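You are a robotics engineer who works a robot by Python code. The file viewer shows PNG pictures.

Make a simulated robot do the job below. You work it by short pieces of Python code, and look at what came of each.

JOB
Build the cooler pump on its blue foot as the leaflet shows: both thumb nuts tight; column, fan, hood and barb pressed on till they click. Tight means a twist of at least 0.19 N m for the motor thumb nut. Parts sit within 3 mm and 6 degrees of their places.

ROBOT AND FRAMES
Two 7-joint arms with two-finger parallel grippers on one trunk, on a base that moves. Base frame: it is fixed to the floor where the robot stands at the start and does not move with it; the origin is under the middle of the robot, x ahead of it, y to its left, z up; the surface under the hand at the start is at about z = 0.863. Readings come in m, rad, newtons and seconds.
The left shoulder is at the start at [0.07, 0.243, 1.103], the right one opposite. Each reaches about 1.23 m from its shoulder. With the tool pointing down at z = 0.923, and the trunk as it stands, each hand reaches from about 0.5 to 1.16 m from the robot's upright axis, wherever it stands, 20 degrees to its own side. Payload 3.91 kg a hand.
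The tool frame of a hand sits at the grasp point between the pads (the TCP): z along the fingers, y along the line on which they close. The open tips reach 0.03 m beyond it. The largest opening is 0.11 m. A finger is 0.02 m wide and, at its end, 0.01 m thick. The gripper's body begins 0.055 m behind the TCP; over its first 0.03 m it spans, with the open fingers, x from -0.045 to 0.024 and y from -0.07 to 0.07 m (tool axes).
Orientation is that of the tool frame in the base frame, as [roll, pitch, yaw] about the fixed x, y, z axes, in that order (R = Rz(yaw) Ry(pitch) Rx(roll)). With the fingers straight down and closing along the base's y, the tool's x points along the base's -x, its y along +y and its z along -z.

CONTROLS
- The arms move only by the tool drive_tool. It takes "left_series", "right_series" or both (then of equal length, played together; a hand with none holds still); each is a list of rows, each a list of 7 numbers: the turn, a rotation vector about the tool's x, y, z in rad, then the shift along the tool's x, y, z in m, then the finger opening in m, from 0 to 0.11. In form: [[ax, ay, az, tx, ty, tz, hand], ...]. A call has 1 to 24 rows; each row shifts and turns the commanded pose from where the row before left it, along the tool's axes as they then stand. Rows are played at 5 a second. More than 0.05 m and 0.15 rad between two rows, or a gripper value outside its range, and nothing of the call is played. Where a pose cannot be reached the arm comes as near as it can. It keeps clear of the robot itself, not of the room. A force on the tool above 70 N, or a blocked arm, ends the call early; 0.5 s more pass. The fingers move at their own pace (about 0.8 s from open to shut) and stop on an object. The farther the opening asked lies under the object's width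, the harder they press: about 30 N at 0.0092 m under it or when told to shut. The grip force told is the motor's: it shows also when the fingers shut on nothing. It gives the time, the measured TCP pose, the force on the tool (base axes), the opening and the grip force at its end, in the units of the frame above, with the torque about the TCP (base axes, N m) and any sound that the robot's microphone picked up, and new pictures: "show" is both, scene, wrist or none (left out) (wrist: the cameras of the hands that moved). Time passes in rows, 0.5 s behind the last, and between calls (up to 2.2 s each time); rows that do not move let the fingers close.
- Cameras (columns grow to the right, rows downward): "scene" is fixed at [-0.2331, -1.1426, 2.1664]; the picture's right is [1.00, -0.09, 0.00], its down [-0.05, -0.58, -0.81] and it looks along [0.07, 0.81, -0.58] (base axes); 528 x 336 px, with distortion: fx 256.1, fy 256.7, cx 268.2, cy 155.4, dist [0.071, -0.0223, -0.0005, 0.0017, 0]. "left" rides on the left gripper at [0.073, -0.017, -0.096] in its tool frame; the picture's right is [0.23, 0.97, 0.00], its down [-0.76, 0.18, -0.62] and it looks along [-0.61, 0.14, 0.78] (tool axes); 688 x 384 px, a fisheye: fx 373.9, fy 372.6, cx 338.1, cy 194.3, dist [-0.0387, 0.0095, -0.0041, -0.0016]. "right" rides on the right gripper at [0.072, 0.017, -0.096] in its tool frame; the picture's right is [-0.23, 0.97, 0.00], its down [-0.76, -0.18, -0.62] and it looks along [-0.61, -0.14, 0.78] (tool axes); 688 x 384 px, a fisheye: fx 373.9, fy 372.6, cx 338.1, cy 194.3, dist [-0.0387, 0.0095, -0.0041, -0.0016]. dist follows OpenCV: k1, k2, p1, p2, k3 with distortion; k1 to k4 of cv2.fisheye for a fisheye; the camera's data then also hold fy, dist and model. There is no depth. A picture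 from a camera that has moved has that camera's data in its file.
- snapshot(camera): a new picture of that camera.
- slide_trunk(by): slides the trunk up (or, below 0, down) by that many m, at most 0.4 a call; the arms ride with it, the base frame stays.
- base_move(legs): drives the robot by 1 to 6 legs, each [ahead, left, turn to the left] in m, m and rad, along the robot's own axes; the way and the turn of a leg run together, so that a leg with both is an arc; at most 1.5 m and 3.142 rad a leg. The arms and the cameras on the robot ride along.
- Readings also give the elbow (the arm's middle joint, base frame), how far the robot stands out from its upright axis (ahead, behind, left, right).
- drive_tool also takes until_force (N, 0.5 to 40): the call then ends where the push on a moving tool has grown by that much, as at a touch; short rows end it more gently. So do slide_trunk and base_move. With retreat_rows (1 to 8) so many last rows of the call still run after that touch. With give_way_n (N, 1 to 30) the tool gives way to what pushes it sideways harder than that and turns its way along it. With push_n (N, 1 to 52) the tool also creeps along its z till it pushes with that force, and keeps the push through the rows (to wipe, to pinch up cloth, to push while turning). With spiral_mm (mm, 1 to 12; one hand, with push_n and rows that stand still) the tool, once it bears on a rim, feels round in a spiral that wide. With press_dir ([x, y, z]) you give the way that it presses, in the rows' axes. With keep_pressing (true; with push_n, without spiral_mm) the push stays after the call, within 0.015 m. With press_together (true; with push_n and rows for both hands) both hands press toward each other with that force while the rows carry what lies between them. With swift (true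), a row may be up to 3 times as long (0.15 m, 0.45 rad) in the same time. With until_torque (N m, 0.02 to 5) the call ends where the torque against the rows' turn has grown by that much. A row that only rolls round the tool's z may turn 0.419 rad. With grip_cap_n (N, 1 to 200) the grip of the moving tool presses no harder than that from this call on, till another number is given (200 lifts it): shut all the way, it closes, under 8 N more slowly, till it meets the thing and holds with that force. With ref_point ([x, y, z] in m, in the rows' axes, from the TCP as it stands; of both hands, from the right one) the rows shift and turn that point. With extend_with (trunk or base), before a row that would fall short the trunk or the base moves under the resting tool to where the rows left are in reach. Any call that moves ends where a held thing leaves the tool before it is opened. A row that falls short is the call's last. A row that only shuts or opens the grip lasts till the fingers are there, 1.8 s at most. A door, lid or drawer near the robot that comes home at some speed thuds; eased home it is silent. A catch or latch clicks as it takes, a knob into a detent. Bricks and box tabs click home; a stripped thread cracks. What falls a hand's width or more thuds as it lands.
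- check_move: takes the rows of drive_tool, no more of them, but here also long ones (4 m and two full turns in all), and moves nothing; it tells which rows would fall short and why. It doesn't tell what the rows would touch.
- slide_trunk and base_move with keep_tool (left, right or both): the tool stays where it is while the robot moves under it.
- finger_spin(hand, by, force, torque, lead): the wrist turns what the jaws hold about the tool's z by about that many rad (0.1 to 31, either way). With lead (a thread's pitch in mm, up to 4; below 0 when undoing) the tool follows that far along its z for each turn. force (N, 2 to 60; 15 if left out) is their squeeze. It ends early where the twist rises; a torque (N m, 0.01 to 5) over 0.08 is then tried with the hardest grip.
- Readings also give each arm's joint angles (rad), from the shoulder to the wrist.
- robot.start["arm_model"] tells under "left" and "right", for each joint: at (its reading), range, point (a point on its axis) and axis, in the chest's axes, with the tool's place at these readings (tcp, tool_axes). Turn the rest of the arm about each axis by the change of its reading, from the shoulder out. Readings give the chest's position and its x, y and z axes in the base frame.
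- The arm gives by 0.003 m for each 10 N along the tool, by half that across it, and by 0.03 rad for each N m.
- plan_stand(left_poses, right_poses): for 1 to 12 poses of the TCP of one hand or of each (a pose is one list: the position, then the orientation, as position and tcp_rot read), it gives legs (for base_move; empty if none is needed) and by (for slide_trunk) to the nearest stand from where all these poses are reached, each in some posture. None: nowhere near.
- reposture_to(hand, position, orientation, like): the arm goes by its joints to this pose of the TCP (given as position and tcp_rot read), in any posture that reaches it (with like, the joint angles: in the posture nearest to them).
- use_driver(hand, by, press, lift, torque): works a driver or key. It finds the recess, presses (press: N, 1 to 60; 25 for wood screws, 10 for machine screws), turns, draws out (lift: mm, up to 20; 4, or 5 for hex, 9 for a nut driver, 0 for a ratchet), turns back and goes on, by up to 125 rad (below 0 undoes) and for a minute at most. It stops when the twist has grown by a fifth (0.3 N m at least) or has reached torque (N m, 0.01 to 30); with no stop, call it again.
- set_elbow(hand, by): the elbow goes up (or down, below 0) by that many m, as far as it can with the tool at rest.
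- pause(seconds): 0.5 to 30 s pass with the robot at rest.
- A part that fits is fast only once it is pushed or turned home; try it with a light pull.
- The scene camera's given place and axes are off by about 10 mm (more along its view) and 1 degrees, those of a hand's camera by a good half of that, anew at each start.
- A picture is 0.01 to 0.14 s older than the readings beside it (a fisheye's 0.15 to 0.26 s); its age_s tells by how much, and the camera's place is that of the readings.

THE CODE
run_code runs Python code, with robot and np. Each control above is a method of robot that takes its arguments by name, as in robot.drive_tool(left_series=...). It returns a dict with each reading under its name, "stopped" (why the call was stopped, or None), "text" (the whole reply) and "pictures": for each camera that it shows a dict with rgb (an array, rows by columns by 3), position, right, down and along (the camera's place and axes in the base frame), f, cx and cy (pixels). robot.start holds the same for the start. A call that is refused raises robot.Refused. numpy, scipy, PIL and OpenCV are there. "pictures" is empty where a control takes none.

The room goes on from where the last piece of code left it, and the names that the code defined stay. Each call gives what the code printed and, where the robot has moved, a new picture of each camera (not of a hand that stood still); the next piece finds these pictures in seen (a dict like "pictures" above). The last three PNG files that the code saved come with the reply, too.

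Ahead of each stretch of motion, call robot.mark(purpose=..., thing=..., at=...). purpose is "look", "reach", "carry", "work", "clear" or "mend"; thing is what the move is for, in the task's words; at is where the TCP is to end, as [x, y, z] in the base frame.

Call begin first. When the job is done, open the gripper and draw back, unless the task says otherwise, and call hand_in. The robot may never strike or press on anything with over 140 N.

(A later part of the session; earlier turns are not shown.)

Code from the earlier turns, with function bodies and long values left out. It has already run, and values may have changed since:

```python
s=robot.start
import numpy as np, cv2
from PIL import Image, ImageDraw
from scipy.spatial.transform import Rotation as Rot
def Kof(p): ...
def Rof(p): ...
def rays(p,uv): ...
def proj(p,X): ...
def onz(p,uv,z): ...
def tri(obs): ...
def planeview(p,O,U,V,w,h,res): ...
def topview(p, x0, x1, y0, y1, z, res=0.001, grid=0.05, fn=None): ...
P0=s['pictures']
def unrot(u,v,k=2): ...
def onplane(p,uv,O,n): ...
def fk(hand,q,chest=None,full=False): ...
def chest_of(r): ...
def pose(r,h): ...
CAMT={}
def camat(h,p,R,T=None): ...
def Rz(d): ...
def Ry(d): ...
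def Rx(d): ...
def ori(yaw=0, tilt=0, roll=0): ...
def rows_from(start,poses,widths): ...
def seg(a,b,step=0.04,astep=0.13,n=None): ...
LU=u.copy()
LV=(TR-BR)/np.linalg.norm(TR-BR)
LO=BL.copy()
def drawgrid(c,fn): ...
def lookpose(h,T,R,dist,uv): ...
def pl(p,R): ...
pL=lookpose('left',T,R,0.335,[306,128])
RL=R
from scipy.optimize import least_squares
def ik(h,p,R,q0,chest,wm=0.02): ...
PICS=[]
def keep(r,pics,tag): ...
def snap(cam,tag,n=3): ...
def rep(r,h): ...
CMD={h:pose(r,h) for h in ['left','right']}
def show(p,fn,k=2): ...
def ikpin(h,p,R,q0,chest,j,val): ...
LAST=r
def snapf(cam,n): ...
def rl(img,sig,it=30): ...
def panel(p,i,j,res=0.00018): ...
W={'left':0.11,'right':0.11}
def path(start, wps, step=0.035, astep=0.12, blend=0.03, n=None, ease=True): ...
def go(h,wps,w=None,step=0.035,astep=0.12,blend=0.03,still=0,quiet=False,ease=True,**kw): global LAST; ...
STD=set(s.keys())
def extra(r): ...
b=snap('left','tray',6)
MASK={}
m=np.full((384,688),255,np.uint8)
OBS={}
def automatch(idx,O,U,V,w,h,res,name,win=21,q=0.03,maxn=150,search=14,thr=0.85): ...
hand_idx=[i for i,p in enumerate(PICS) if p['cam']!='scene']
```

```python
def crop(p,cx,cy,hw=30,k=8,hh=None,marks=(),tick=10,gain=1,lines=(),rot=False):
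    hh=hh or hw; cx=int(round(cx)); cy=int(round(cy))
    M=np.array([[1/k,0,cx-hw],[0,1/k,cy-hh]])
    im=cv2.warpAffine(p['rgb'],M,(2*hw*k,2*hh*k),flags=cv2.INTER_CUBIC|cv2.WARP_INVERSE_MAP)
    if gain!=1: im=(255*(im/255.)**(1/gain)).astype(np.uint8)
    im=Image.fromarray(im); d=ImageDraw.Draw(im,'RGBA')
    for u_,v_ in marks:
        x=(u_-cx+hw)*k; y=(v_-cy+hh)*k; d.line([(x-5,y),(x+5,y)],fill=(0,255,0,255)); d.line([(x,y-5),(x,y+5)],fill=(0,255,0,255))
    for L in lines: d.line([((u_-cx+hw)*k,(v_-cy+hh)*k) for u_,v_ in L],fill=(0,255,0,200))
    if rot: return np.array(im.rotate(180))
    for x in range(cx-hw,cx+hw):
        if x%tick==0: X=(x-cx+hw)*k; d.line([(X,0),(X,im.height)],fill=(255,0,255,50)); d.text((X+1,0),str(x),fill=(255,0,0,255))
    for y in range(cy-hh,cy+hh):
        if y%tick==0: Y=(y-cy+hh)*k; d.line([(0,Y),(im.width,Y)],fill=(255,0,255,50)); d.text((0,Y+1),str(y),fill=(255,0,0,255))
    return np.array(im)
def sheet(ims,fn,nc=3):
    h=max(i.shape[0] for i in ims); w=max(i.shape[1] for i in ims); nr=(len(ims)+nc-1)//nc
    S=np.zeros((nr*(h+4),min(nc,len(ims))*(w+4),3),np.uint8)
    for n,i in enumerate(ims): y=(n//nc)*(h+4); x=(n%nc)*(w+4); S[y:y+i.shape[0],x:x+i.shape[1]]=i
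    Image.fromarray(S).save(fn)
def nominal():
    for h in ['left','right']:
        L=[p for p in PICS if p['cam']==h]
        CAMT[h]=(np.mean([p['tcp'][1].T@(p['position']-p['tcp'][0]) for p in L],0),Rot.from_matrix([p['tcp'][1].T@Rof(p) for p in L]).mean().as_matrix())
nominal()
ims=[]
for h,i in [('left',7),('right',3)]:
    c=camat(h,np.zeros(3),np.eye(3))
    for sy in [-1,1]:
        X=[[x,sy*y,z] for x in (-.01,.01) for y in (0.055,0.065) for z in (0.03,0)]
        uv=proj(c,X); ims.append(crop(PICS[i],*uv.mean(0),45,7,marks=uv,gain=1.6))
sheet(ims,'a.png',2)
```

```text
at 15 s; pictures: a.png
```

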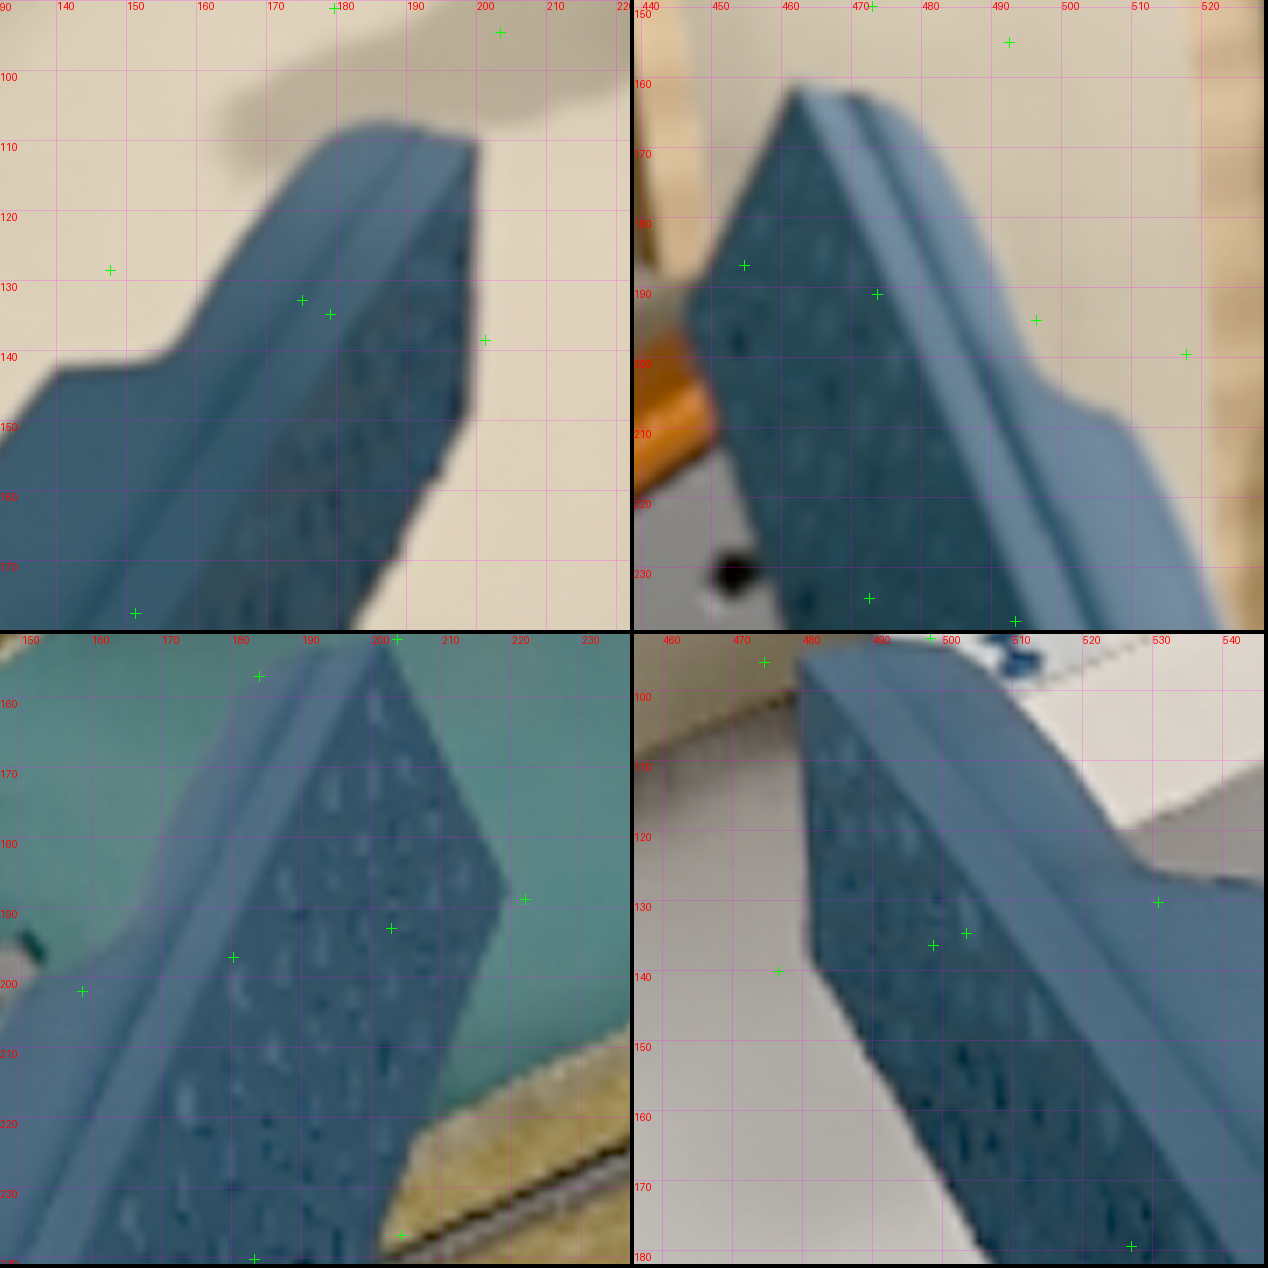

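```python
ims=[crop(PICS[2],*uv,20,8,gain=2.2) for uv in [(114,279),(214,304),(469,333),(541,333)]]+[crop(PICS[1],*uv,20,8,gain=2.2) for uv in [(104,336),(178,338),(473,307),(590,276)]]
sheet(ims,'a.png',4)
def blob(p,uv,r=4,dark=True,it=4):
    g=p['rgb'].astype(np.float32).mean(2); g=g if not dark else -g; c=np.array(uv,float)
    for _ in range(it):
        n=int(r*4)*2+1; M=np.array([[.25,0,c[0]-(n//2)/4],[0,.25,c[1]-(n//2)/4]])
        t=cv2.warpAffine(g,M,(n,n),flags=cv2.INTER_CUBIC|cv2.WARP_INVERSE_MAP)
        y,x=(np.mgrid[:n,:n]-n//2)/4; ins=np.hypot(x,y)<=r; ring=ins&(np.hypot(x,y)>r-0.8)
        th=0.5*(t[ins].max()+np.median(t[ring])); w=np.clip((t-th)/(0.2*(t[ins].max()-th))+0.5,0,1)*ins
        c+=[(w*x).sum()/w.sum(),(w*y).sum()/w.sum()]
    return c
man={'st_c':{2:(259,79),4:(287,29),7:(453,231)},'st_r':{2:(232,93),4:(269,39),7:(425,251)},'st_l':{2:(289,63),4:(306,19)},
 'ear_n':{2:(133,75),4:(195,29),7:(294,241)},'pl_fr':{4:(62,9),7:(52,202)},'pl_bl':{2:(47,103),4:(122,49)},'pl_fl':{2:(24,26)},'ft_out':{4:(77,9),7:(77,206)},'col_out':{4:(235,51),7:(373,275)},'col_c':{2:(103,156),4:(178,74)}}
rad={'col_out':8,'col_c':8,'ft_out':7,'st_c':6,'st_r':5,'st_l':5}
ims=[]
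for n,o in man.items():
    for i in o:
        o[i]=blob(PICS[i],o[i],rad.get(n,4)*(0.7 if i==4 else 1)); ims.append(crop(PICS[i],*o[i],12,8,marks=[o[i]]))
    if len(o)>1: OBS[n]=o
sheet(ims,'b.png',7)
sheet([crop(PICS[2],124,18,35,9),crop(PICS[7],290,173,35,9)],'c.png')
```

```text
at 15 s; pictures: a.png, b.png, c.png
```

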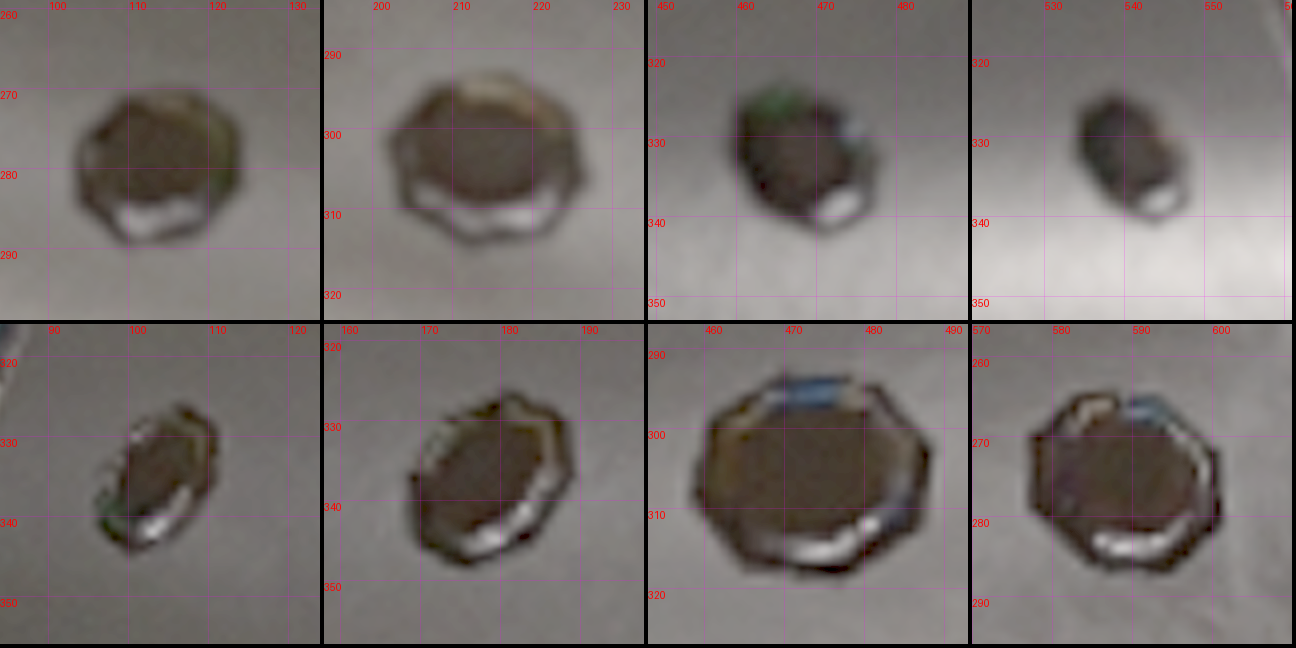

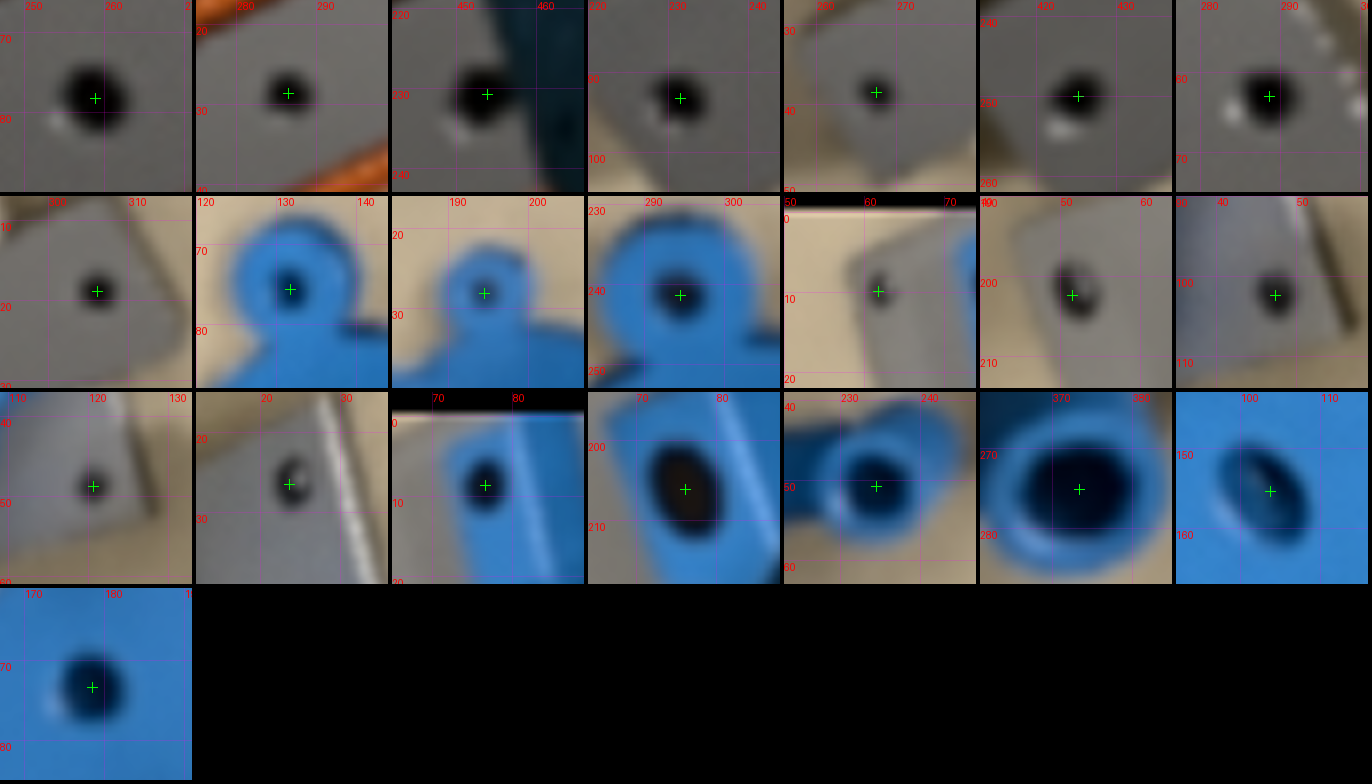

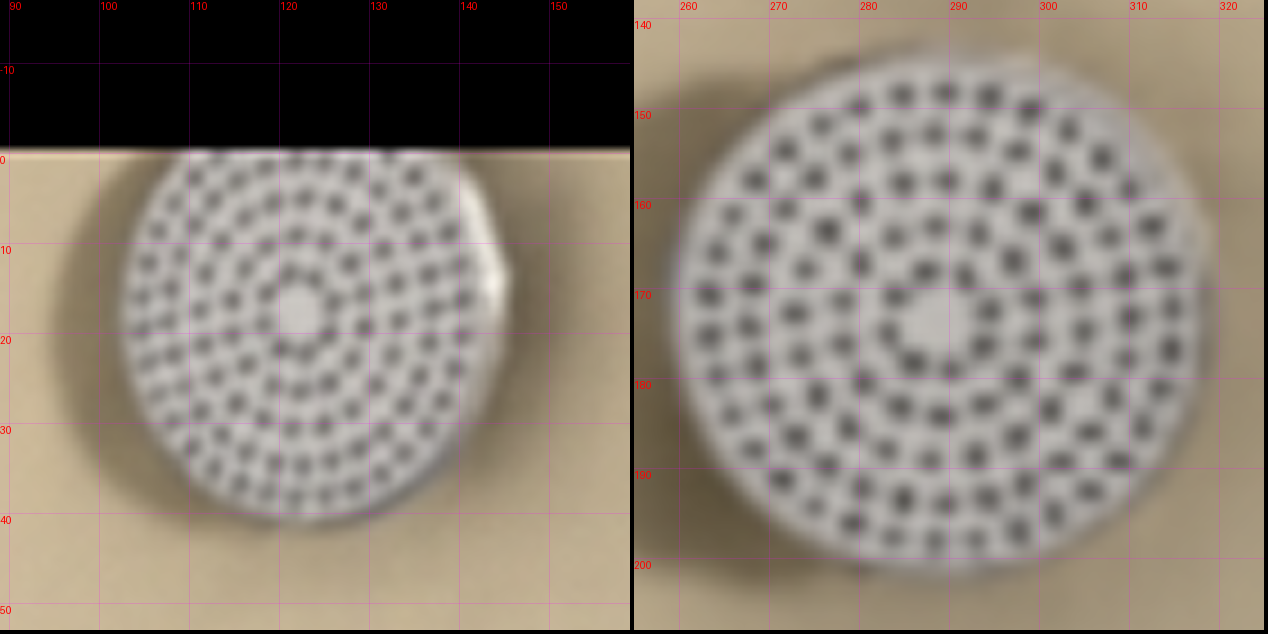

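```python
OBS['st_c'][7]=np.array([453.1,231.0]); OBS['pl_fr'][7]=np.array([51.5,201.9]); OBS['str']={2:np.array([122.2,17.7]),7:np.array([288.6,173.4])}
GR={'left':{'tips':[(200.3,109.8),(199.3,150.0),(461.3,161.3),(446.0,194.0)],'scr':[(113.6,279.7),(214.3,303.6),(468.5,333.0),(540.8,332.8)]},
    'right':{'tips':[(202.3,151.7),(219.8,187.3),(478.8,95.0),(480.7,138.5)],'scr':[(103.5,335.5),(178.7,337.2),(473.4,305.9),(589.2,275.7)]}}
GP=np.array([0.0,0.01,0.055,0.03, 0.022,0.05,-0.065, 0.022,0.025,-0.065])
def cam_fast(h,p,R,T,I):
    t,Rc=T[h]; M=R@Rc; c=P0[h]
    return dict(position=p+R@t,right=M[:,0],down=M[:,1],along=M[:,2],f=c['f']*(1+I[0]),fy=c['fy']*(1+I[0]),cx=c['cx']+I[1],cy=c['cy']+I[2],dist=c['dist'],model='fisheye')
def tcp_est(p):
    t,R=p['tcp']; t0,R0=CAMT[p['cam']]; R2=Rof(p)@R0.T
    Rm=Rot.from_matrix([R,R2]).mean().as_matrix()
    return (t+p['position']-Rm@t0)/2,Rm
def rv(x): return Rot.from_rotvec(x).as_matrix()
CAL=dict(CAMT); INTR={'left':np.zeros(3),'right':np.zeros(3)}; VP={}; PT={}
def BA(verbose=True,thr=1.2,sp=0.0005,sr=0.0012):
    global CAL,GP
    nominal()
    names=[n for n in OBS if len(OBS[n])>1]; views=sorted({i for n in names for i in OBS[n]})
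    base={i:tcp_est(PICS[i]) for i in views}; H=['left','right']
    x=np.r_[np.zeros(18),GP,np.zeros(6*len(views))]
    for rnd in range(3):
        vi={i:(np.array([k for k,n in enumerate(names) if i in OBS[n]],int),np.array([OBS[n][i] for n in names if i in OBS[n]]).reshape(-1,2)) for i in views}
        def unpack(x):
            T={h:(CAMT[h][0]+x[9*k:9*k+3],rv(x[9*k+3:9*k+6])@CAMT[h][1]) for k,h in enumerate(H)}; I={h:x[9*k+6:9*k+9] for k,h in enumerate(H)}
            V={i:(base[i][0]+x[28+6*k:31+6*k],rv(x[31+6*k:34+6*k])@base[i][1]) for k,i in enumerate(views)}
            return T,I,x[18:28],V
        def f(x,out=False):
            T,I,g,V=unpack(x); C={i:cam_fast(PICS[i]['cam'],*V[i],T,I[PICS[i]['cam']]) for i in views}
            D={i:rays(C[i],vi[i][1]) for i in views}; X=None
            for _ in range(2):
                A=np.zeros((len(names),3,3)); B=np.zeros((len(names),3))
                for i in views:
                    d=D[i]; M=np.eye(3)-d[:,:,None]*d[:,None,:]
                    if X is not None: M=M/((X[vi[i][0]]-C[i]['position'])**2).sum(1)[:,None,None]
                    A[vi[i][0]]+=M; B[vi[i][0]]+=M@C[i]['position']
                X=np.linalg.solve(A,B[...,None])[...,0]
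            E={i:proj(C[i],X[vi[i][0]])-vi[i][1] for i in views}; res=[E[i].ravel()/0.35 for i in views]; G={}
            for k,h in enumerate(H):
                c=cam_fast(h,np.zeros(3),np.eye(3),T,I[h])
                Xg=[[g[0]+g[1],-g[2],g[3]],[g[0]-g[1],-g[2],g[3]],[g[0]+g[1],g[2],g[3]],[g[0]-g[1],g[2],g[3]],[g[4],-g[5],g[6]],[g[7],-g[8],g[9]],[g[7],g[8],g[9]],[g[4],g[5],g[6]]]
                G[h]=proj(c,Xg)-np.array(GR[h]['tips']+GR[h]['scr']); res.append(G[h].ravel()/0.4)
                res.append(x[9*k:9*k+9]/np.array([.004]*3+[.01]*3+[0.003,1,1]))
            res.append((g[:4]-[0,.01,.055,.03])/[0.0005,0.0005,0.0004,0.002]); res.append(x[28:]/np.tile([sp]*3+[sr]*3,len(views)))
            if out: return X,E,G
            return np.concatenate(res)
        sol=least_squares(f,x,loss='soft_l1',f_scale=2,x_scale='jac',max_nfev=30); x=sol.x
        X,E,G=f(x,True); err=np.zeros(len(names))
        for i in views: err[vi[i][0]]=np.maximum(err[vi[i][0]],np.linalg.norm(E[i],axis=1))
        PT.update({n:(X[k],err[k]) for k,n in enumerate(names)})
        if rnd<2: names=[n for k,n in enumerate(names) if err[k]<thr*(2 if rnd==0 else 1)]
    T,I,g,V=unpack(x); CAL=T; INTR.update(I); VP.update(V); GP=g
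    sd=np.sqrt(np.diag(np.linalg.inv(sol.jac.T@sol.jac)))
    if verbose:
        print('n',len(names),'rms',np.sqrt((err**2).mean()))
        for k,h in enumerate(H): print(h,'t',T[h][0],'d',x[9*k:9*k+9],'\n   sd',sd[9*k:9*k+9],'\n   grip',G[h].ravel().round(1))
        print('g',g,sd[18:22])
        for k,i in enumerate(views): print(i,PICS[i]['tag'],len(vi[i][0]),(x[28+6*k:34+6*k]*1e3).round(1))
def C(i):
    p=PICS[i]; i=i%len(PICS); c=cam_fast(p['cam'],*VP.get(i,tcp_est(p)),CAL,INTR[p['cam']]); c['rgb']=p['rgb']; c['cam']=p['cam']; return c
BA()
for n in list(man)+['str']:
    if n in PT: print(n,PT[n])
print(np.sort([PT[n][0][2] for n in PT if n.startswith('tb') and PT[n][1]<0.6]).round(3))
```

```text
n 471 rms 0.15667827009555377
left t [ 0.081  -0.0152 -0.1014] d [ 0.0088  0.0019 -0.0051  0.0017 -0.0036  0.006  -0.0002 -0.2835  1.0536] 
   sd [0.0007 0.0002 0.0011 0.0018 0.0027 0.0017 0.001  0.7645 0.7063] 
   grip [ 0.5  0.2  0.4 -0.6  0.3 -0.5 -0.7  0.4 -0.2  0.   0.   0.2 -0.2 -0.2  0.   0.1]
right t [ 0.0721  0.0151 -0.0948] d [-0.0002 -0.0013  0.0006 -0.0013 -0.0062 -0.0045 -0.0008  0.0944  0.245 ] 
   sd [0.0007 0.0003 0.0011 0.0022 0.0031 0.0021 0.0018 0.9154 0.8732] 
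   grip [-0.2 -0.1  0.1  0.3  0.7  0.6  0.1 -0.2 -0.  -0.1 -0.2  0.2  0.1 -0.2 -0.2  0. ]
g [ 0.0004  0.0096  0.0556  0.0286  0.0239  0.0452 -0.0656  0.024   0.0248 -0.0656] [0.0005 0.0001 0.0004 0.0013]
1 start 133 [-0.2 -0.1 -0.7 -0.3  1.  -0.3]
2 start 204 [-0.4  0.  -0.1 -0.7  0.9  0.4]
3 up 134 [-0.1 -0.   0.1 -0.5 -0.3  0.7]
4 up 271 [-0.3 -0.4  0.5  0.2  0.8 -1.1]
5 leaflet 215 [ 0.2 -0.1 -0.4 -0.4 -0.4  0.1]
7 tray 94 [ 1.   0.9  0.5 -0.3 -3.5  0.5]
st_c (array([0.5419, 0.5488, 0.8885]), np.float64(0.2156188605136012))
st_r (array([0.5629, 0.5226, 0.8886]), np.float64(0.2009435849346567))
st_l (array([0.5203, 0.5753, 0.8892]), np.float64(0.12858961416552894))
ear_n (array([0.5666, 0.3942, 0.8684]), np.float64(0.10846705967684654))
pl_fr (array([0.54  , 0.1026, 0.8677]), np.float64(0.062068682653928973))
pl_bl (array([0.615 , 0.2492, 0.8698]), np.float64(0.02255409609510838))
ft_out (array([0.532 , 0.1643, 0.8962]), np.float64(0.07363860894753123))
col_out (array([0.5909, 0.4728, 0.8897]), np.float64(0.18686096913434613))
col_c (array([0.6108, 0.4082, 0.9657]), np.float64(0.1798533699585976))
str (array([0.4946, 0.3868, 0.8786]), np.float64(0.051478762016246266))
[0.86  0.861 0.863 0.864 0.865 0.866 0.866 0.866 0.867 0.867 0.867 0.867 0.867 0.867 0.867 0.867 0.867 0.867 0.868 0.868 0.868 0.868 0.868 0.868
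 0.868 0.868 0.868 0.868 0.868 0.868 0.868 0.868 0.868 0.868 0.868 0.868 0.868 0.868 0.868 0.868 0.868 0.868 0.868 0.869 0.869 0.869 0.869 0.869
 0.869 0.869 0.869 0.87  0.87  0.87  0.87  0.87  0.87  0.87  0.87  0.87  0.87  0.87  0.87  0.87  0.87  0.87  0.871 0.871 0.871 0.871 0.871 0.871
 0.871 0.872 0.873 0.873 0.873 0.873 0.873 0.874 0.874 0.874 0.874 0.874 0.875 0.877 0.877 0.877 0.879 0.88  0.883 0.883 0.885 0.887 0.888 0.888
 0.888 0.889 0.889 0.889 0.89  0.89  0.891 0.891 0.891 0.892 0.893 0.894 0.894 0.898 0.9   0.901 0.901 0.901 0.901 0.902 0.902 0.903 0.908 0.909
 0.909 0.91  0.911 0.911 0.912 0.917 0.92  0.921 0.922 0.925 0.93  0.975 0.975 0.976 0.977 0.977 0.977 0.978 0.978 0.978 0.98  0.98  0.98  0.981
 0.981 0.981 0.981 0.982 0.983 0.984 0.984 0.986]
at 15 s; pictures: none, as the robot has not moved
```

```python
def tv(i,c,z,hw=0.06,px=460,grid=0.01,circ=(),gain=1,sharp=0):
    p=C(i) if isinstance(i,int) else dict(i); res=2*hw/px
    if sharp: p['rgb']=rl(p['rgb'],sharp,15)
    if gain!=1: p['rgb']=(255*(p['rgb']/255.)**(1/gain)).astype(np.uint8)
    im=topview(p,c[0]-hw,c[0]+hw,c[1]-hw,c[1]+hw,z,res,grid); d=ImageDraw.Draw(im)
    for x,y,r_ in circ:
        X=(c[1]+hw-y)/res; Y=(c[0]+hw-x)/res; d.ellipse([X-r_/res,Y-r_/res,X+r_/res,Y+r_/res],outline=(0,255,0))
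    return np.array(im)
sheet([tv(2,(0.58,0.18),0.896,0.07,600),tv(4,(0.58,0.18),0.896,0.07,600),tv(4,(0.61,0.41),0.9657,0.07,600),tv(7,(0.4946,0.3868),0.8786,0.04,600)],'a.png',2)
sheet([crop(PICS[2],40,70,60,7,gain=1.3,rot=True),crop(PICS[4],92,36,40,10,gain=1.3,rot=True)],'b.png')
```

```text
at 15 s; pictures: a.png, b.png
```

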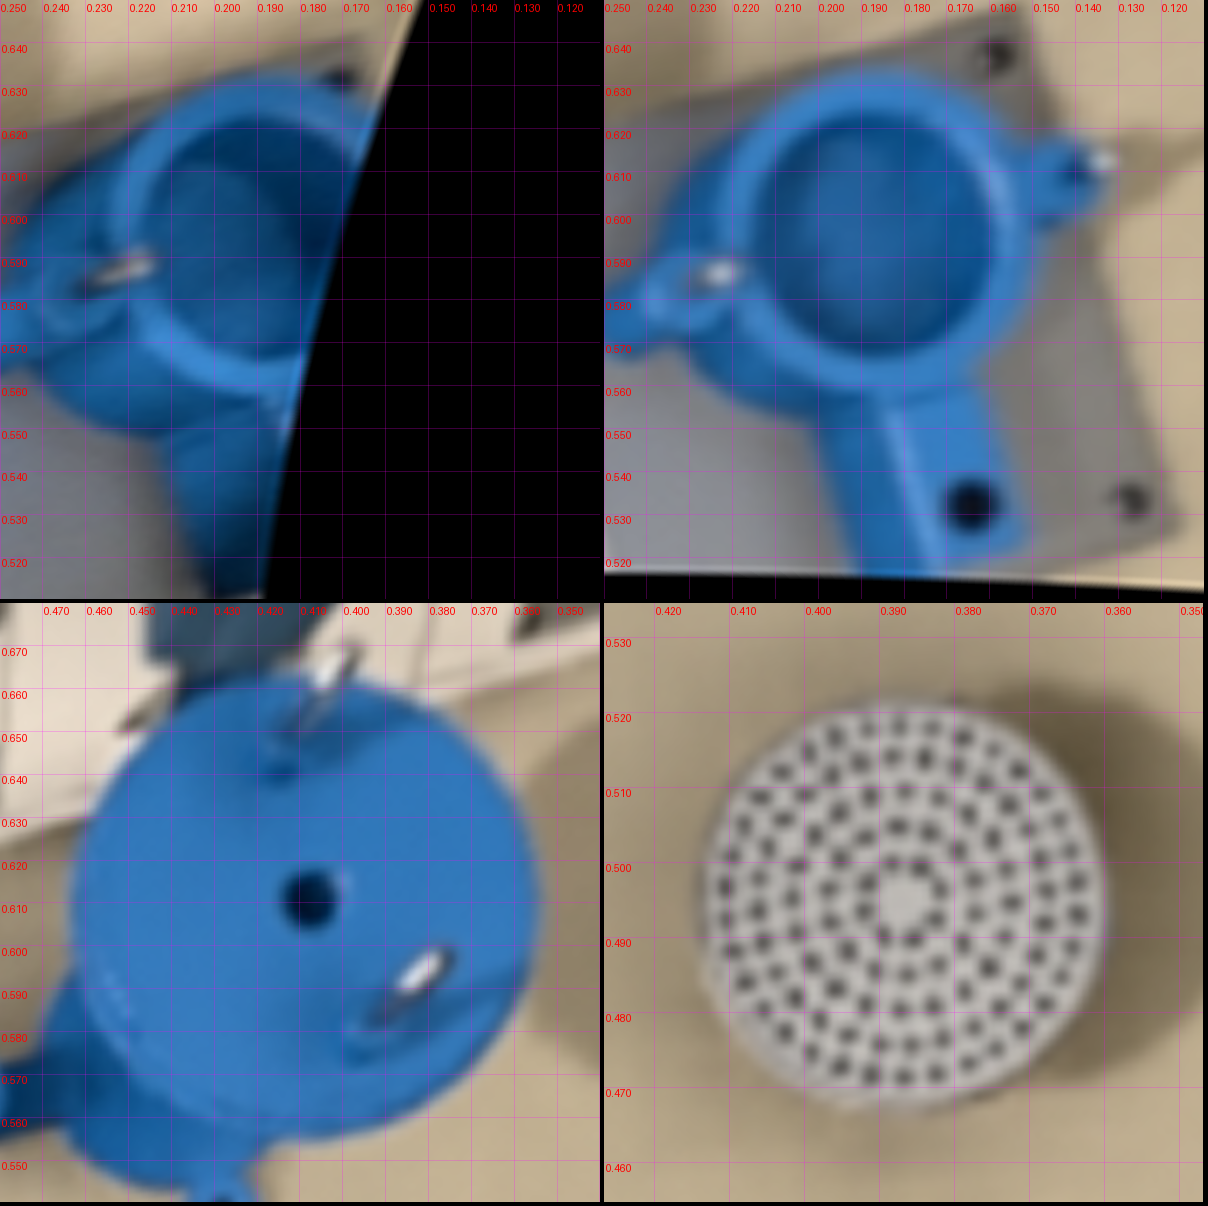

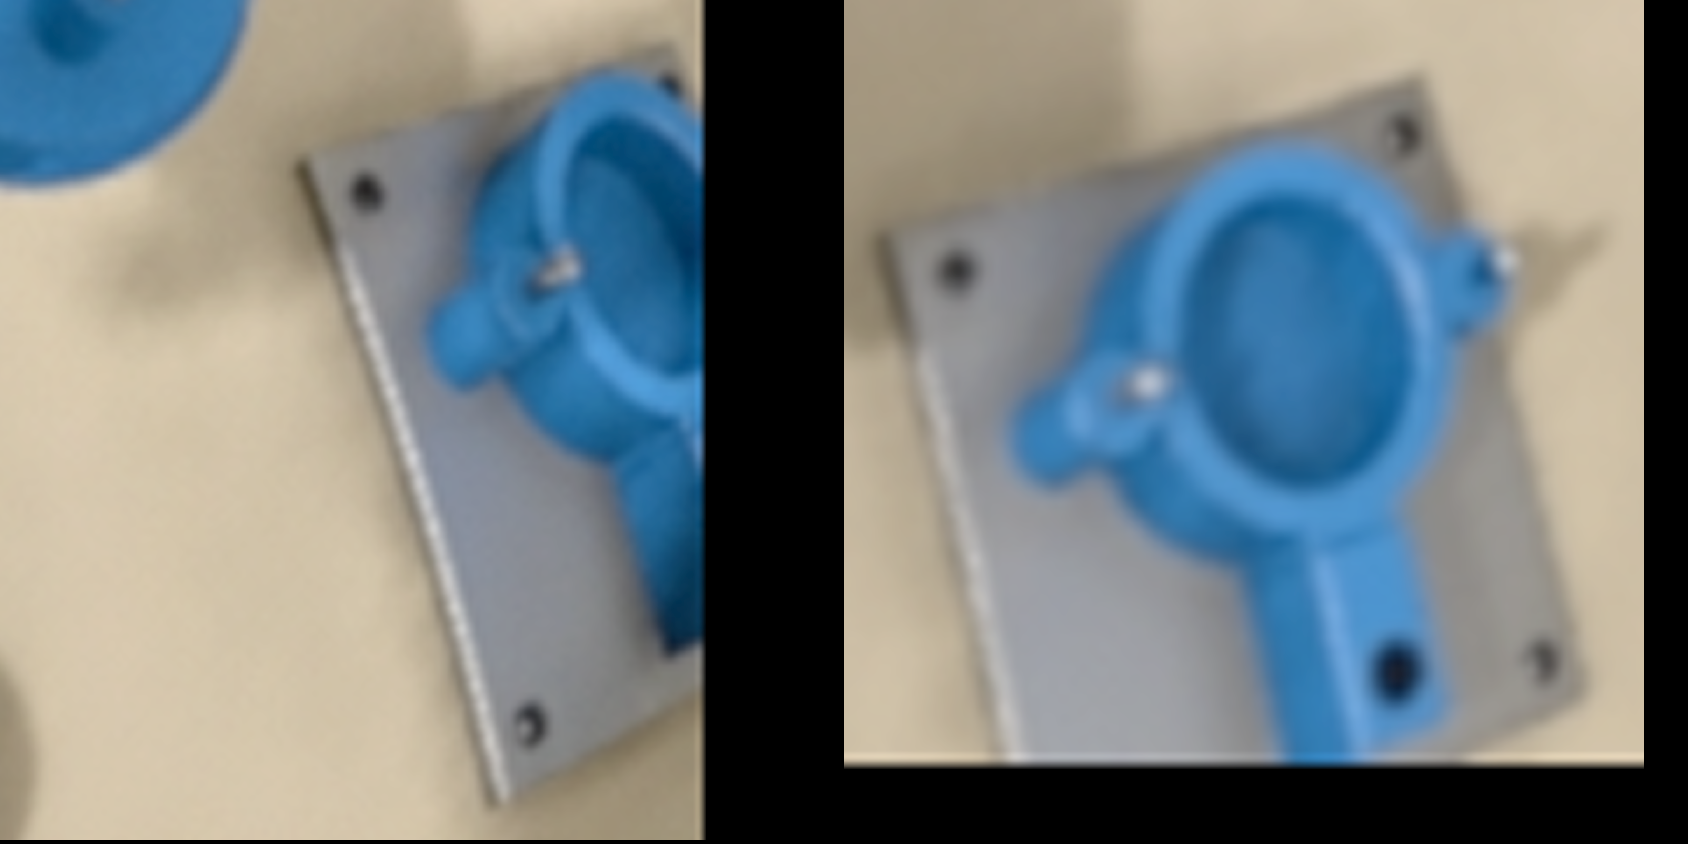

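```python
pm,Rm=PICS[5]['tcp']; pt,Rt=CMD['left']
CMD['left']=(pL+RL@Rm.T@(pt-pm),RL@Rm.T@Rt); print(CMD['left'][0],VP[7][0],Rot.from_matrix(VP[7][1]@CMD['left'][1].T).as_rotvec())
def look(h,tag,n=4,fn=None):
    v=snap(h,tag,n); v['cmd']=CMD[h]; i=len(PICS)-1; p,R=tcp_est(v)
    print('view',i,tag,'tcp',p,'minus cmd mm',((p-CMD[h][0])*1e3).round(1),'mrad',(Rot.from_matrix(R@CMD[h][1].T).as_rotvec()*1e3).round(1))
    if fn: show(v,fn)
    return i
robot.mark(purpose='reach',thing='strainer',at=[0.4946,0.3868,0.903])
r=go('left',[([0.49,0.388,0.99],ori(10)),([0.4946,0.3868,0.945],ori(10))],w=0.074)
i=look('left','over strainer')
sheet([tv(i,(0.4946,0.3868),0.8786,0.045,700,circ=[(0.4946,0.3868,0.0265)]),crop(PICS[i],*proj(C(i),[0.4946,0.3868,0.8786])[0],70,5)],'a.png')
```

```text
[0.4506 0.4091 1.0811] [0.4515 0.41   1.0831] [-0.0049 -0.0034 -0.0012]
t 16.7 stop None pos [0.4946, 0.3874, 0.9441] rot [-3.141, -0.003, -2.963] F [-0.1, 1.5, -0.2] M [-0.01, -0.01, -0.01] w 0.0742 g 0.1 q [0.857, 1.382, -1.248, 2.342, 1.206, -1.389, 1.15]
   err mm [ 0.   0.6 -0.9] deg [-0.06  0.16  0.23]
    left joints allow a turn about the tool's z of : [4.014, -1.745]
view 8 over strainer tcp [0.4945 0.3875 0.9438] minus cmd mm [-0.1  0.7 -1.2] mrad [-1.7  3.2  3.4]
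at 17 s; pictures: scene, left, a.png
```

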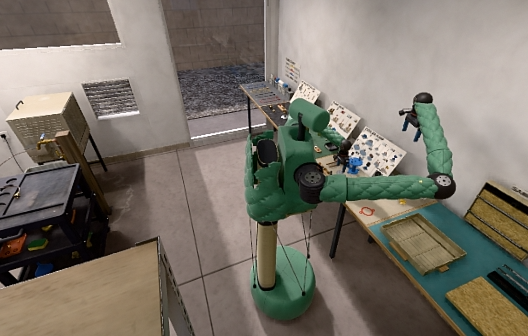

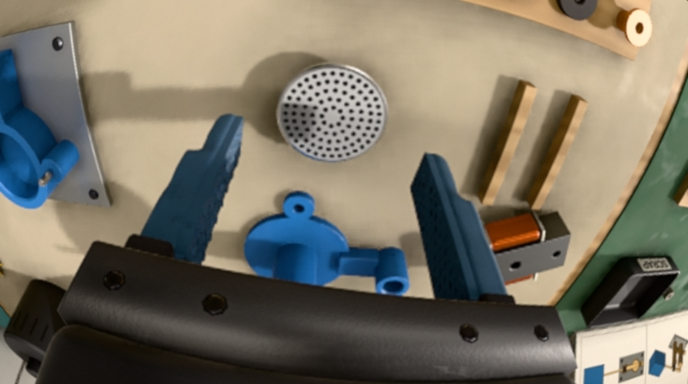

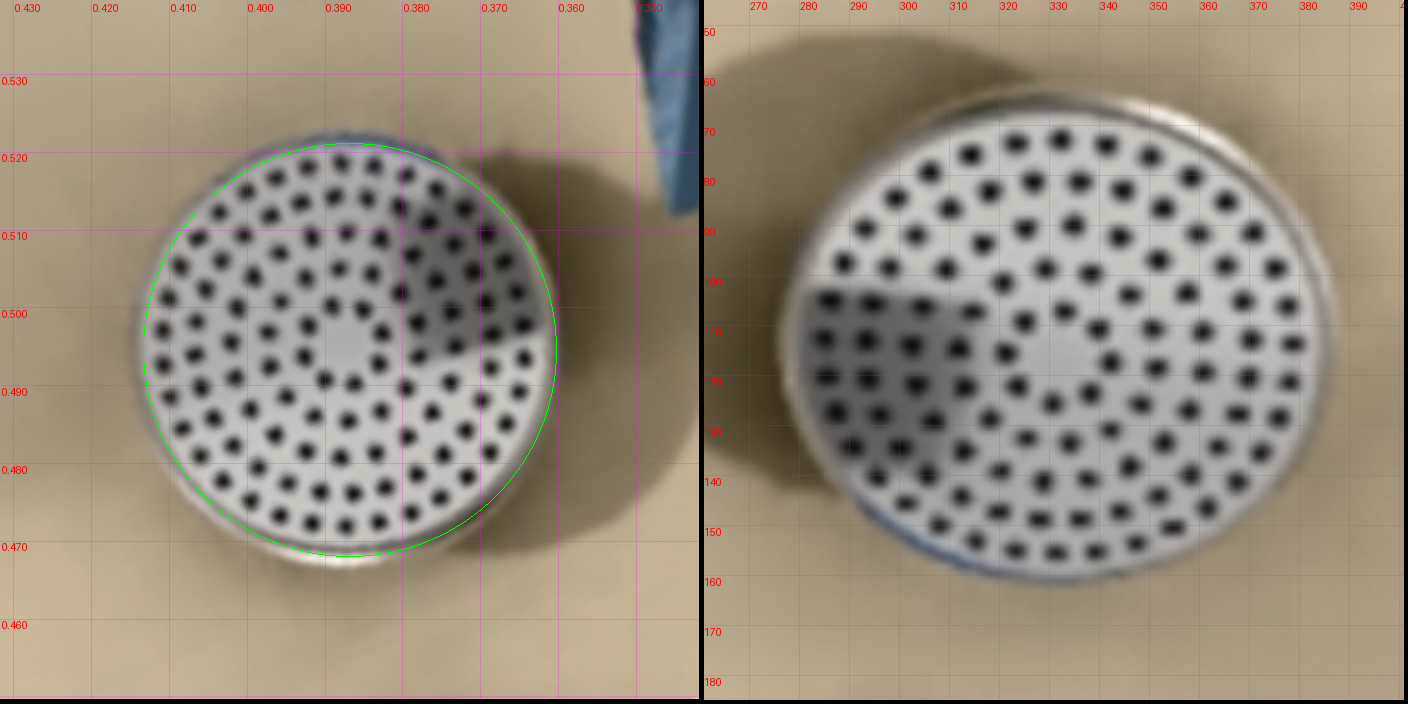

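```python
def gmask(h,w,extra=()):
    c=cam_fast(h,np.zeros(3),np.eye(3),CAL,INTR[h]); m=np.full((384,688),255,np.uint8)
    for sy in (-1,1):
        X=[[x,sy*y,z] for x in (-.012,.012) for y,z in ((w/2-0.001,0.032),(w/2+0.012,0.032),(w/2+0.02,0.005),(w/2-0.001,-0.06),(w/2+0.028,-0.06))]
        cv2.fillConvexPoly(m,cv2.convexHull(proj(c,X).astype(np.int32)),0)
    body={'left':[(35,384),(42,280),(90,236),(165,243),(300,270),(480,291),(556,298),(570,320),(582,384)],'right':[(62,384),(88,300),(188,295),(400,270),(535,243),(612,228),(660,295),(688,384)]}[h]
    cv2.fillPoly(m,[np.array(body)],0)
    for X in extra: cv2.fillConvexPoly(m,cv2.convexHull(proj(c,X).astype(np.int32)),0)
    return m
def addblobs(i,items,fn=None):
    ims=[]
    for n,uv,r_,*dk in items:
        if uv is None: uv=proj(C(i),PT[n][0])[0]
        c=blob(PICS[i],uv,r_,*dk); OBS.setdefault(n,{})[i]=c; ims.append(crop(PICS[i],*c,14,6,marks=[c]))
    if fn: sheet(ims,fn,8)
    return ims
PICS[8]['mask']=gmask('left',0.074)
print(automatch([8,7,2],[0.535,0.427,0.8786],[0,-1,0],[-1,0,0],0.08,0.08,0.0004,'sd',win=25,maxn=12,search=5))
OBS['pl_fl']={2:np.array([23.4,26.4])}
ims=addblobs(8,[('ear_n',None,6),('col_out',None,11),('st_r',None,8),('st_c',None,7),('pl_bl',None,7),('pl_fl',(58,43),8),('bush',(639,28),6)])+addblobs(7,[('bush',(438,43),6)])
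sheet(ims+[crop(PICS[8],578,8,14,6),crop(PICS[7],392,49,14,6)],'a.png',5)
BA()
for n in ['str','ear_n','col_out','st_c','st_r','pl_bl','pl_fl','pl_fr','bush','col_c']+[n for n in PT if n.startswith('sd')][:5]: print(n,PT[n])
sheet([tv(k,(0.59,0.19),0.894,0.06,460,circ=[(0.5955,0.187,0.028),(0.5955,0.187,0.037)]) for k in (2,4,8)],'b.png')
```

```text
0
n 473 rms 0.16828848529400517
left t [ 0.0812 -0.0153 -0.1015] d [ 0.009   0.0018 -0.0053  0.0013 -0.0044  0.0059  0.0001 -0.372   1.1185] 
   sd [0.0007 0.0002 0.0011 0.0018 0.0024 0.0017 0.001  0.7475 0.6999] 
   grip [ 0.5  0.2  0.4 -0.6  0.3 -0.6 -0.8  0.4 -0.2  0.1  0.   0.2 -0.2 -0.3  0.   0.1]
right t [ 0.0723  0.0151 -0.0948] d [-0.0001 -0.0013  0.0006 -0.0011 -0.0066 -0.0043 -0.0008  0.0768  0.2195] 
   sd [0.0007 0.0003 0.0011 0.0022 0.003  0.0021 0.0018 0.9146 0.865 ] 
   grip [-0.2 -0.1  0.1  0.3  0.7  0.6  0.1 -0.2 -0.  -0.1 -0.2  0.2  0.1 -0.2 -0.2  0. ]
g [ 0.0005  0.0096  0.0557  0.0287  0.0239  0.0454 -0.0655  0.024   0.0248 -0.0655] [0.0005 0.0001 0.0004 0.0013]
1 start 133 [-0.2 -0.1 -0.7 -0.3  0.9 -0.3]
2 start 205 [-0.3  0.1 -0.2 -0.5  0.8  0.3]
3 up 134 [-0.1 -0.   0.1 -0.5 -0.2  0.7]
4 up 271 [-0.3 -0.4  0.6  0.2  0.9 -1.1]
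5 leaflet 215 [ 0.3 -0.  -0.4 -0.1 -0.4 -0. ]
7 tray 95 [ 1.1  1.   0.3 -0.2 -3.5  0.6]
8 over strainer 7 [-0.1 -0.3  0.3 -0.1  0.  -0. ]
str (array([0.4948, 0.387 , 0.8784]), np.float64(0.09445780869068057))
ear_n (array([0.5667, 0.3944, 0.8683]), np.float64(0.14233594907344532))
col_out (array([0.5906, 0.4725, 0.892 ]), np.float64(0.8462449234347678))
st_c (array([0.5423, 0.549 , 0.8879]), np.float64(0.31461585681295506))
st_r (array([0.562 , 0.5231, 0.8897]), np.float64(1.0859673597532067))
pl_bl (array([0.6151, 0.2496, 0.8693]), np.float64(0.15730672929147244))
pl_fl (array([0.5046, 0.2202, 0.8742]), np.float64(0.03577601405388208))
pl_fr (array([0.5401, 0.1032, 0.8679]), np.float64(0.04393322842093132))
bush (array([0.3647, 0.5114, 0.8858]), np.float64(0.28529353607135094))
col_c (array([0.611 , 0.4083, 0.9655]), np.float64(0.18181260465905083))
at 17 s; pictures: a.png, b.png
```

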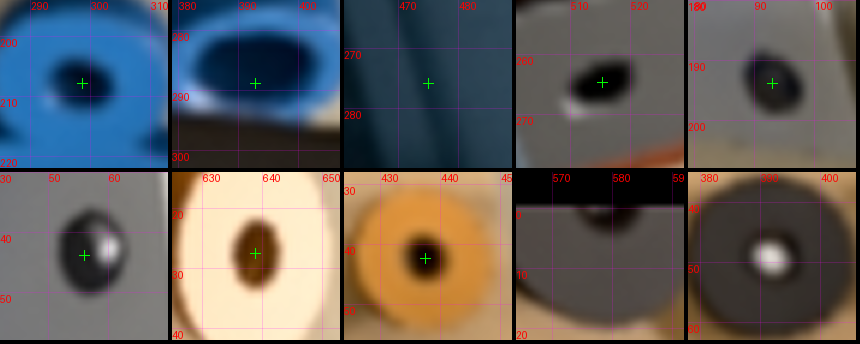

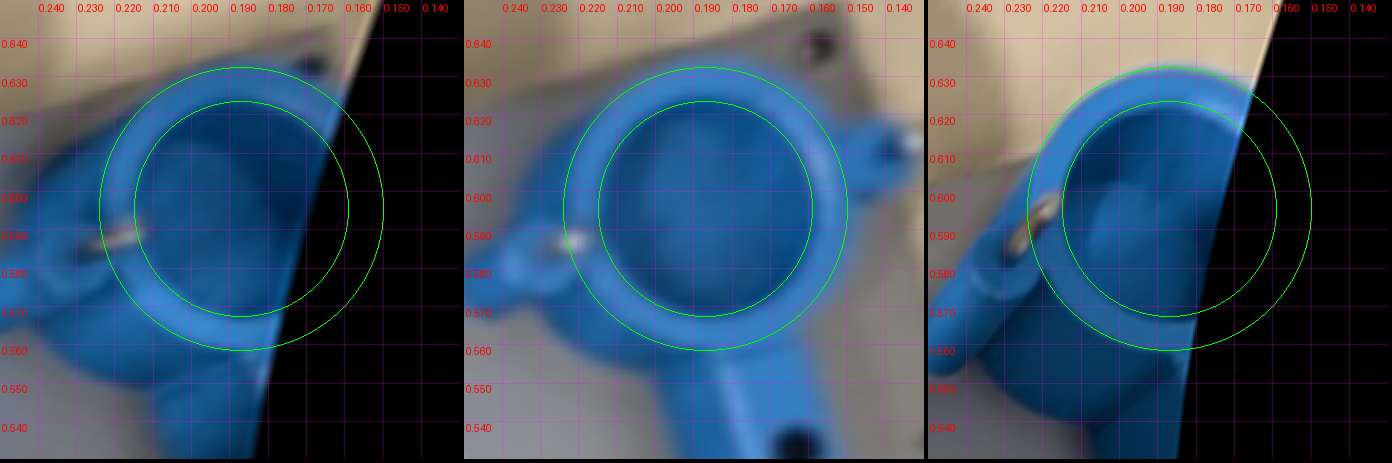

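```python
del OBS['st_r'][8], OBS['col_out'][8]; OBS['str'][8]=np.array([331.5,116.5]); OBS['pl_fl'][8]=np.array([57.2,43.2])
def grip(h,w,n=1,quiet=False,**kw):
    global LAST
    W[h]=w; r=robot.drive_tool(**{h+'_series':[[0,0,0,0,0,0,w]]*n},**kw); LAST=r
    if not quiet: rep(r,h); extra(r)
    return r
STD|={"left joints allow a turn about the tool's z of","right joints allow a turn about the tool's z of"}
r=go('left',[([0.4951,0.3866,0.9045],None)],step=0.016)
r=grip('left',0.0,grip_cap_n=14)
i=look('left','strainer gripped')
sheet([crop(PICS[i],330,150,110,6,hh=70)],'a.png')
```

```text
t 17.8 stop None pos [0.494, 0.387, 0.9043] rot [-3.141, -0.003, -2.963] F [-0.4, -0.5, -1.0] M [-0.02, 0.01, -0.03] w 0.0742 g 0.1 q [0.846, 1.358, -1.316, 2.304, 1.145, -1.335, 1.155]
   err mm [-1.1  0.4 -0.2] deg [-0.06  0.16  0.23]
t 19.4 stop None pos [0.4935, 0.3872, 0.9039] rot [-3.141, -0.001, -2.963] F [0.2, -0.2, -0.6] M [0.0, -0.02, -0.02] w 0.0545 g 14.4 q [0.843, 1.36, -1.314, 2.306, 1.143, -1.332, 1.155]
    left_mean force : [-0.19, 0.08, 0.04]
    right_mean force : [-0.31, -0.02, -0.08]
view 9 strainer gripped tcp [0.4943 0.3871 0.9047] minus cmd mm [-0.8  0.5  0.2] mrad [-1.8  0.6  4.3]
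at 19 s; pictures: scene, left, a.png
```

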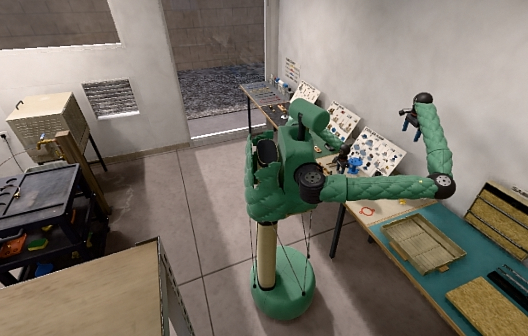

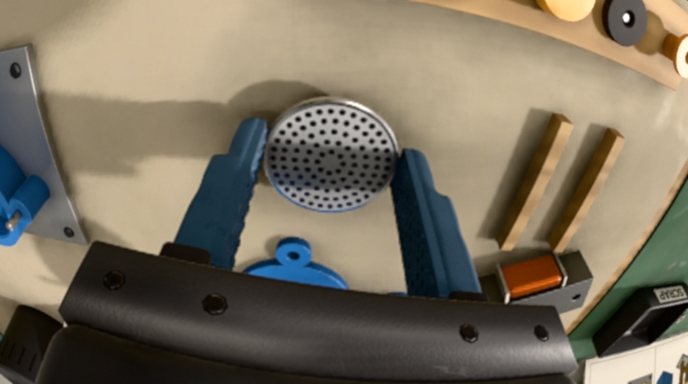

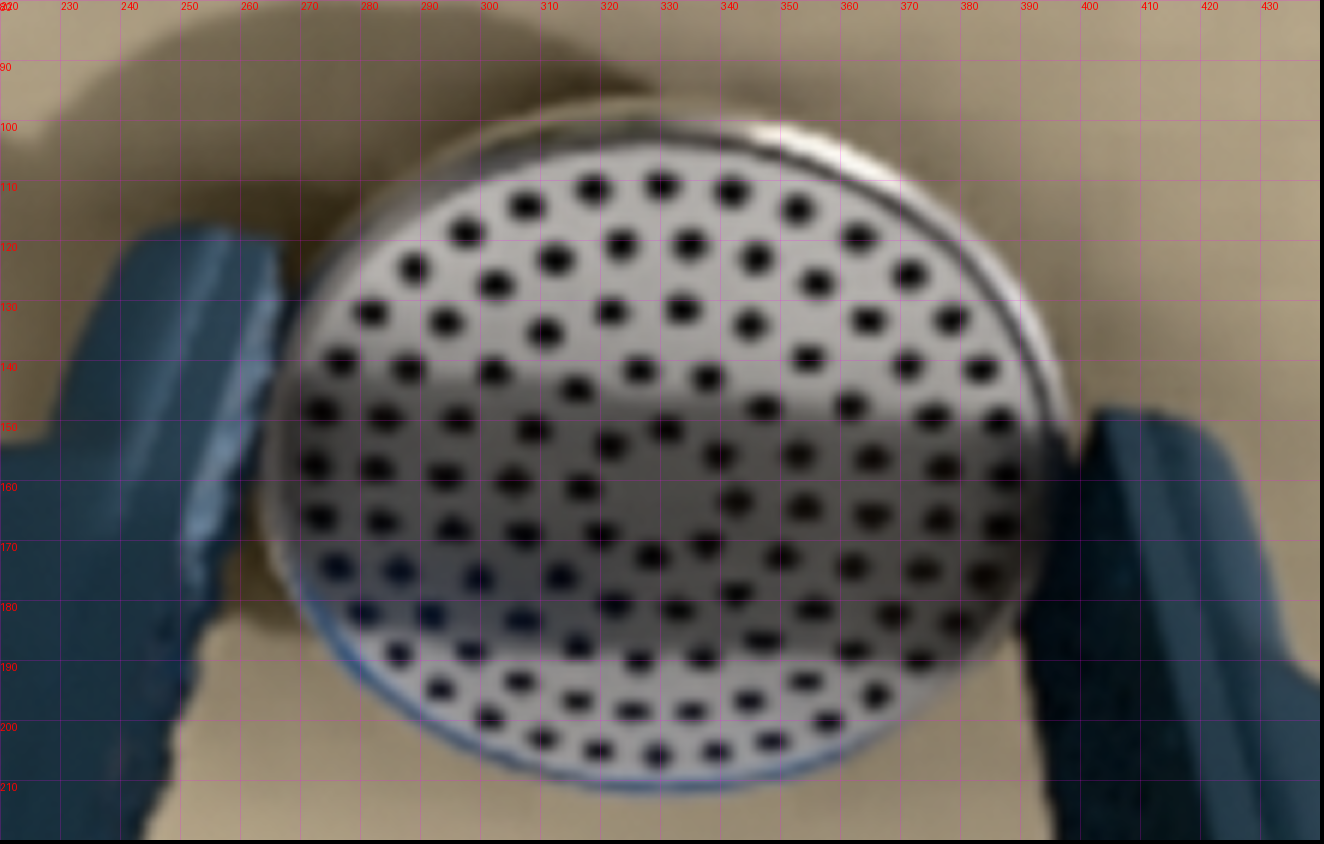

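```python
robot.mark(purpose='carry',thing='strainer',at=[0.5955,0.187,0.927])
r=go('left',[([0.495,0.3866,0.96],None),([0.515,0.32,0.995],ori(4)),([0.5955,0.187,0.99],ori(-8))],blend=0.02)
i=look('left','strainer over foot')
sheet([tv(i,(0.58,0.187),0.8955,0.07,900,circ=[(0.5955,0.187,0.028),(0.5955,0.187,0.037)],gain=1.3)],'a.png')
```

```text
t 21.9 stop None pos [0.594, 0.1883, 0.9891] rot [3.142, -0.001, 3.009] F [0.1, 0.0, 0.5] M [0.02, 0.0, -0.02] w 0.0545 g 14.4 q [1.063, 0.906, -1.283, 2.211, 1.244, -1.655, 1.11]
   err mm [-1.5  1.3 -0.9] deg [-0.02  0.06  0.4 ]
view 10 strainer over foot tcp [0.5949 0.1891 0.9892] minus cmd mm [-0.6  2.1 -0.8] mrad [0.1 1.4 6.6]
at 22 s; pictures: scene, left, a.png
```

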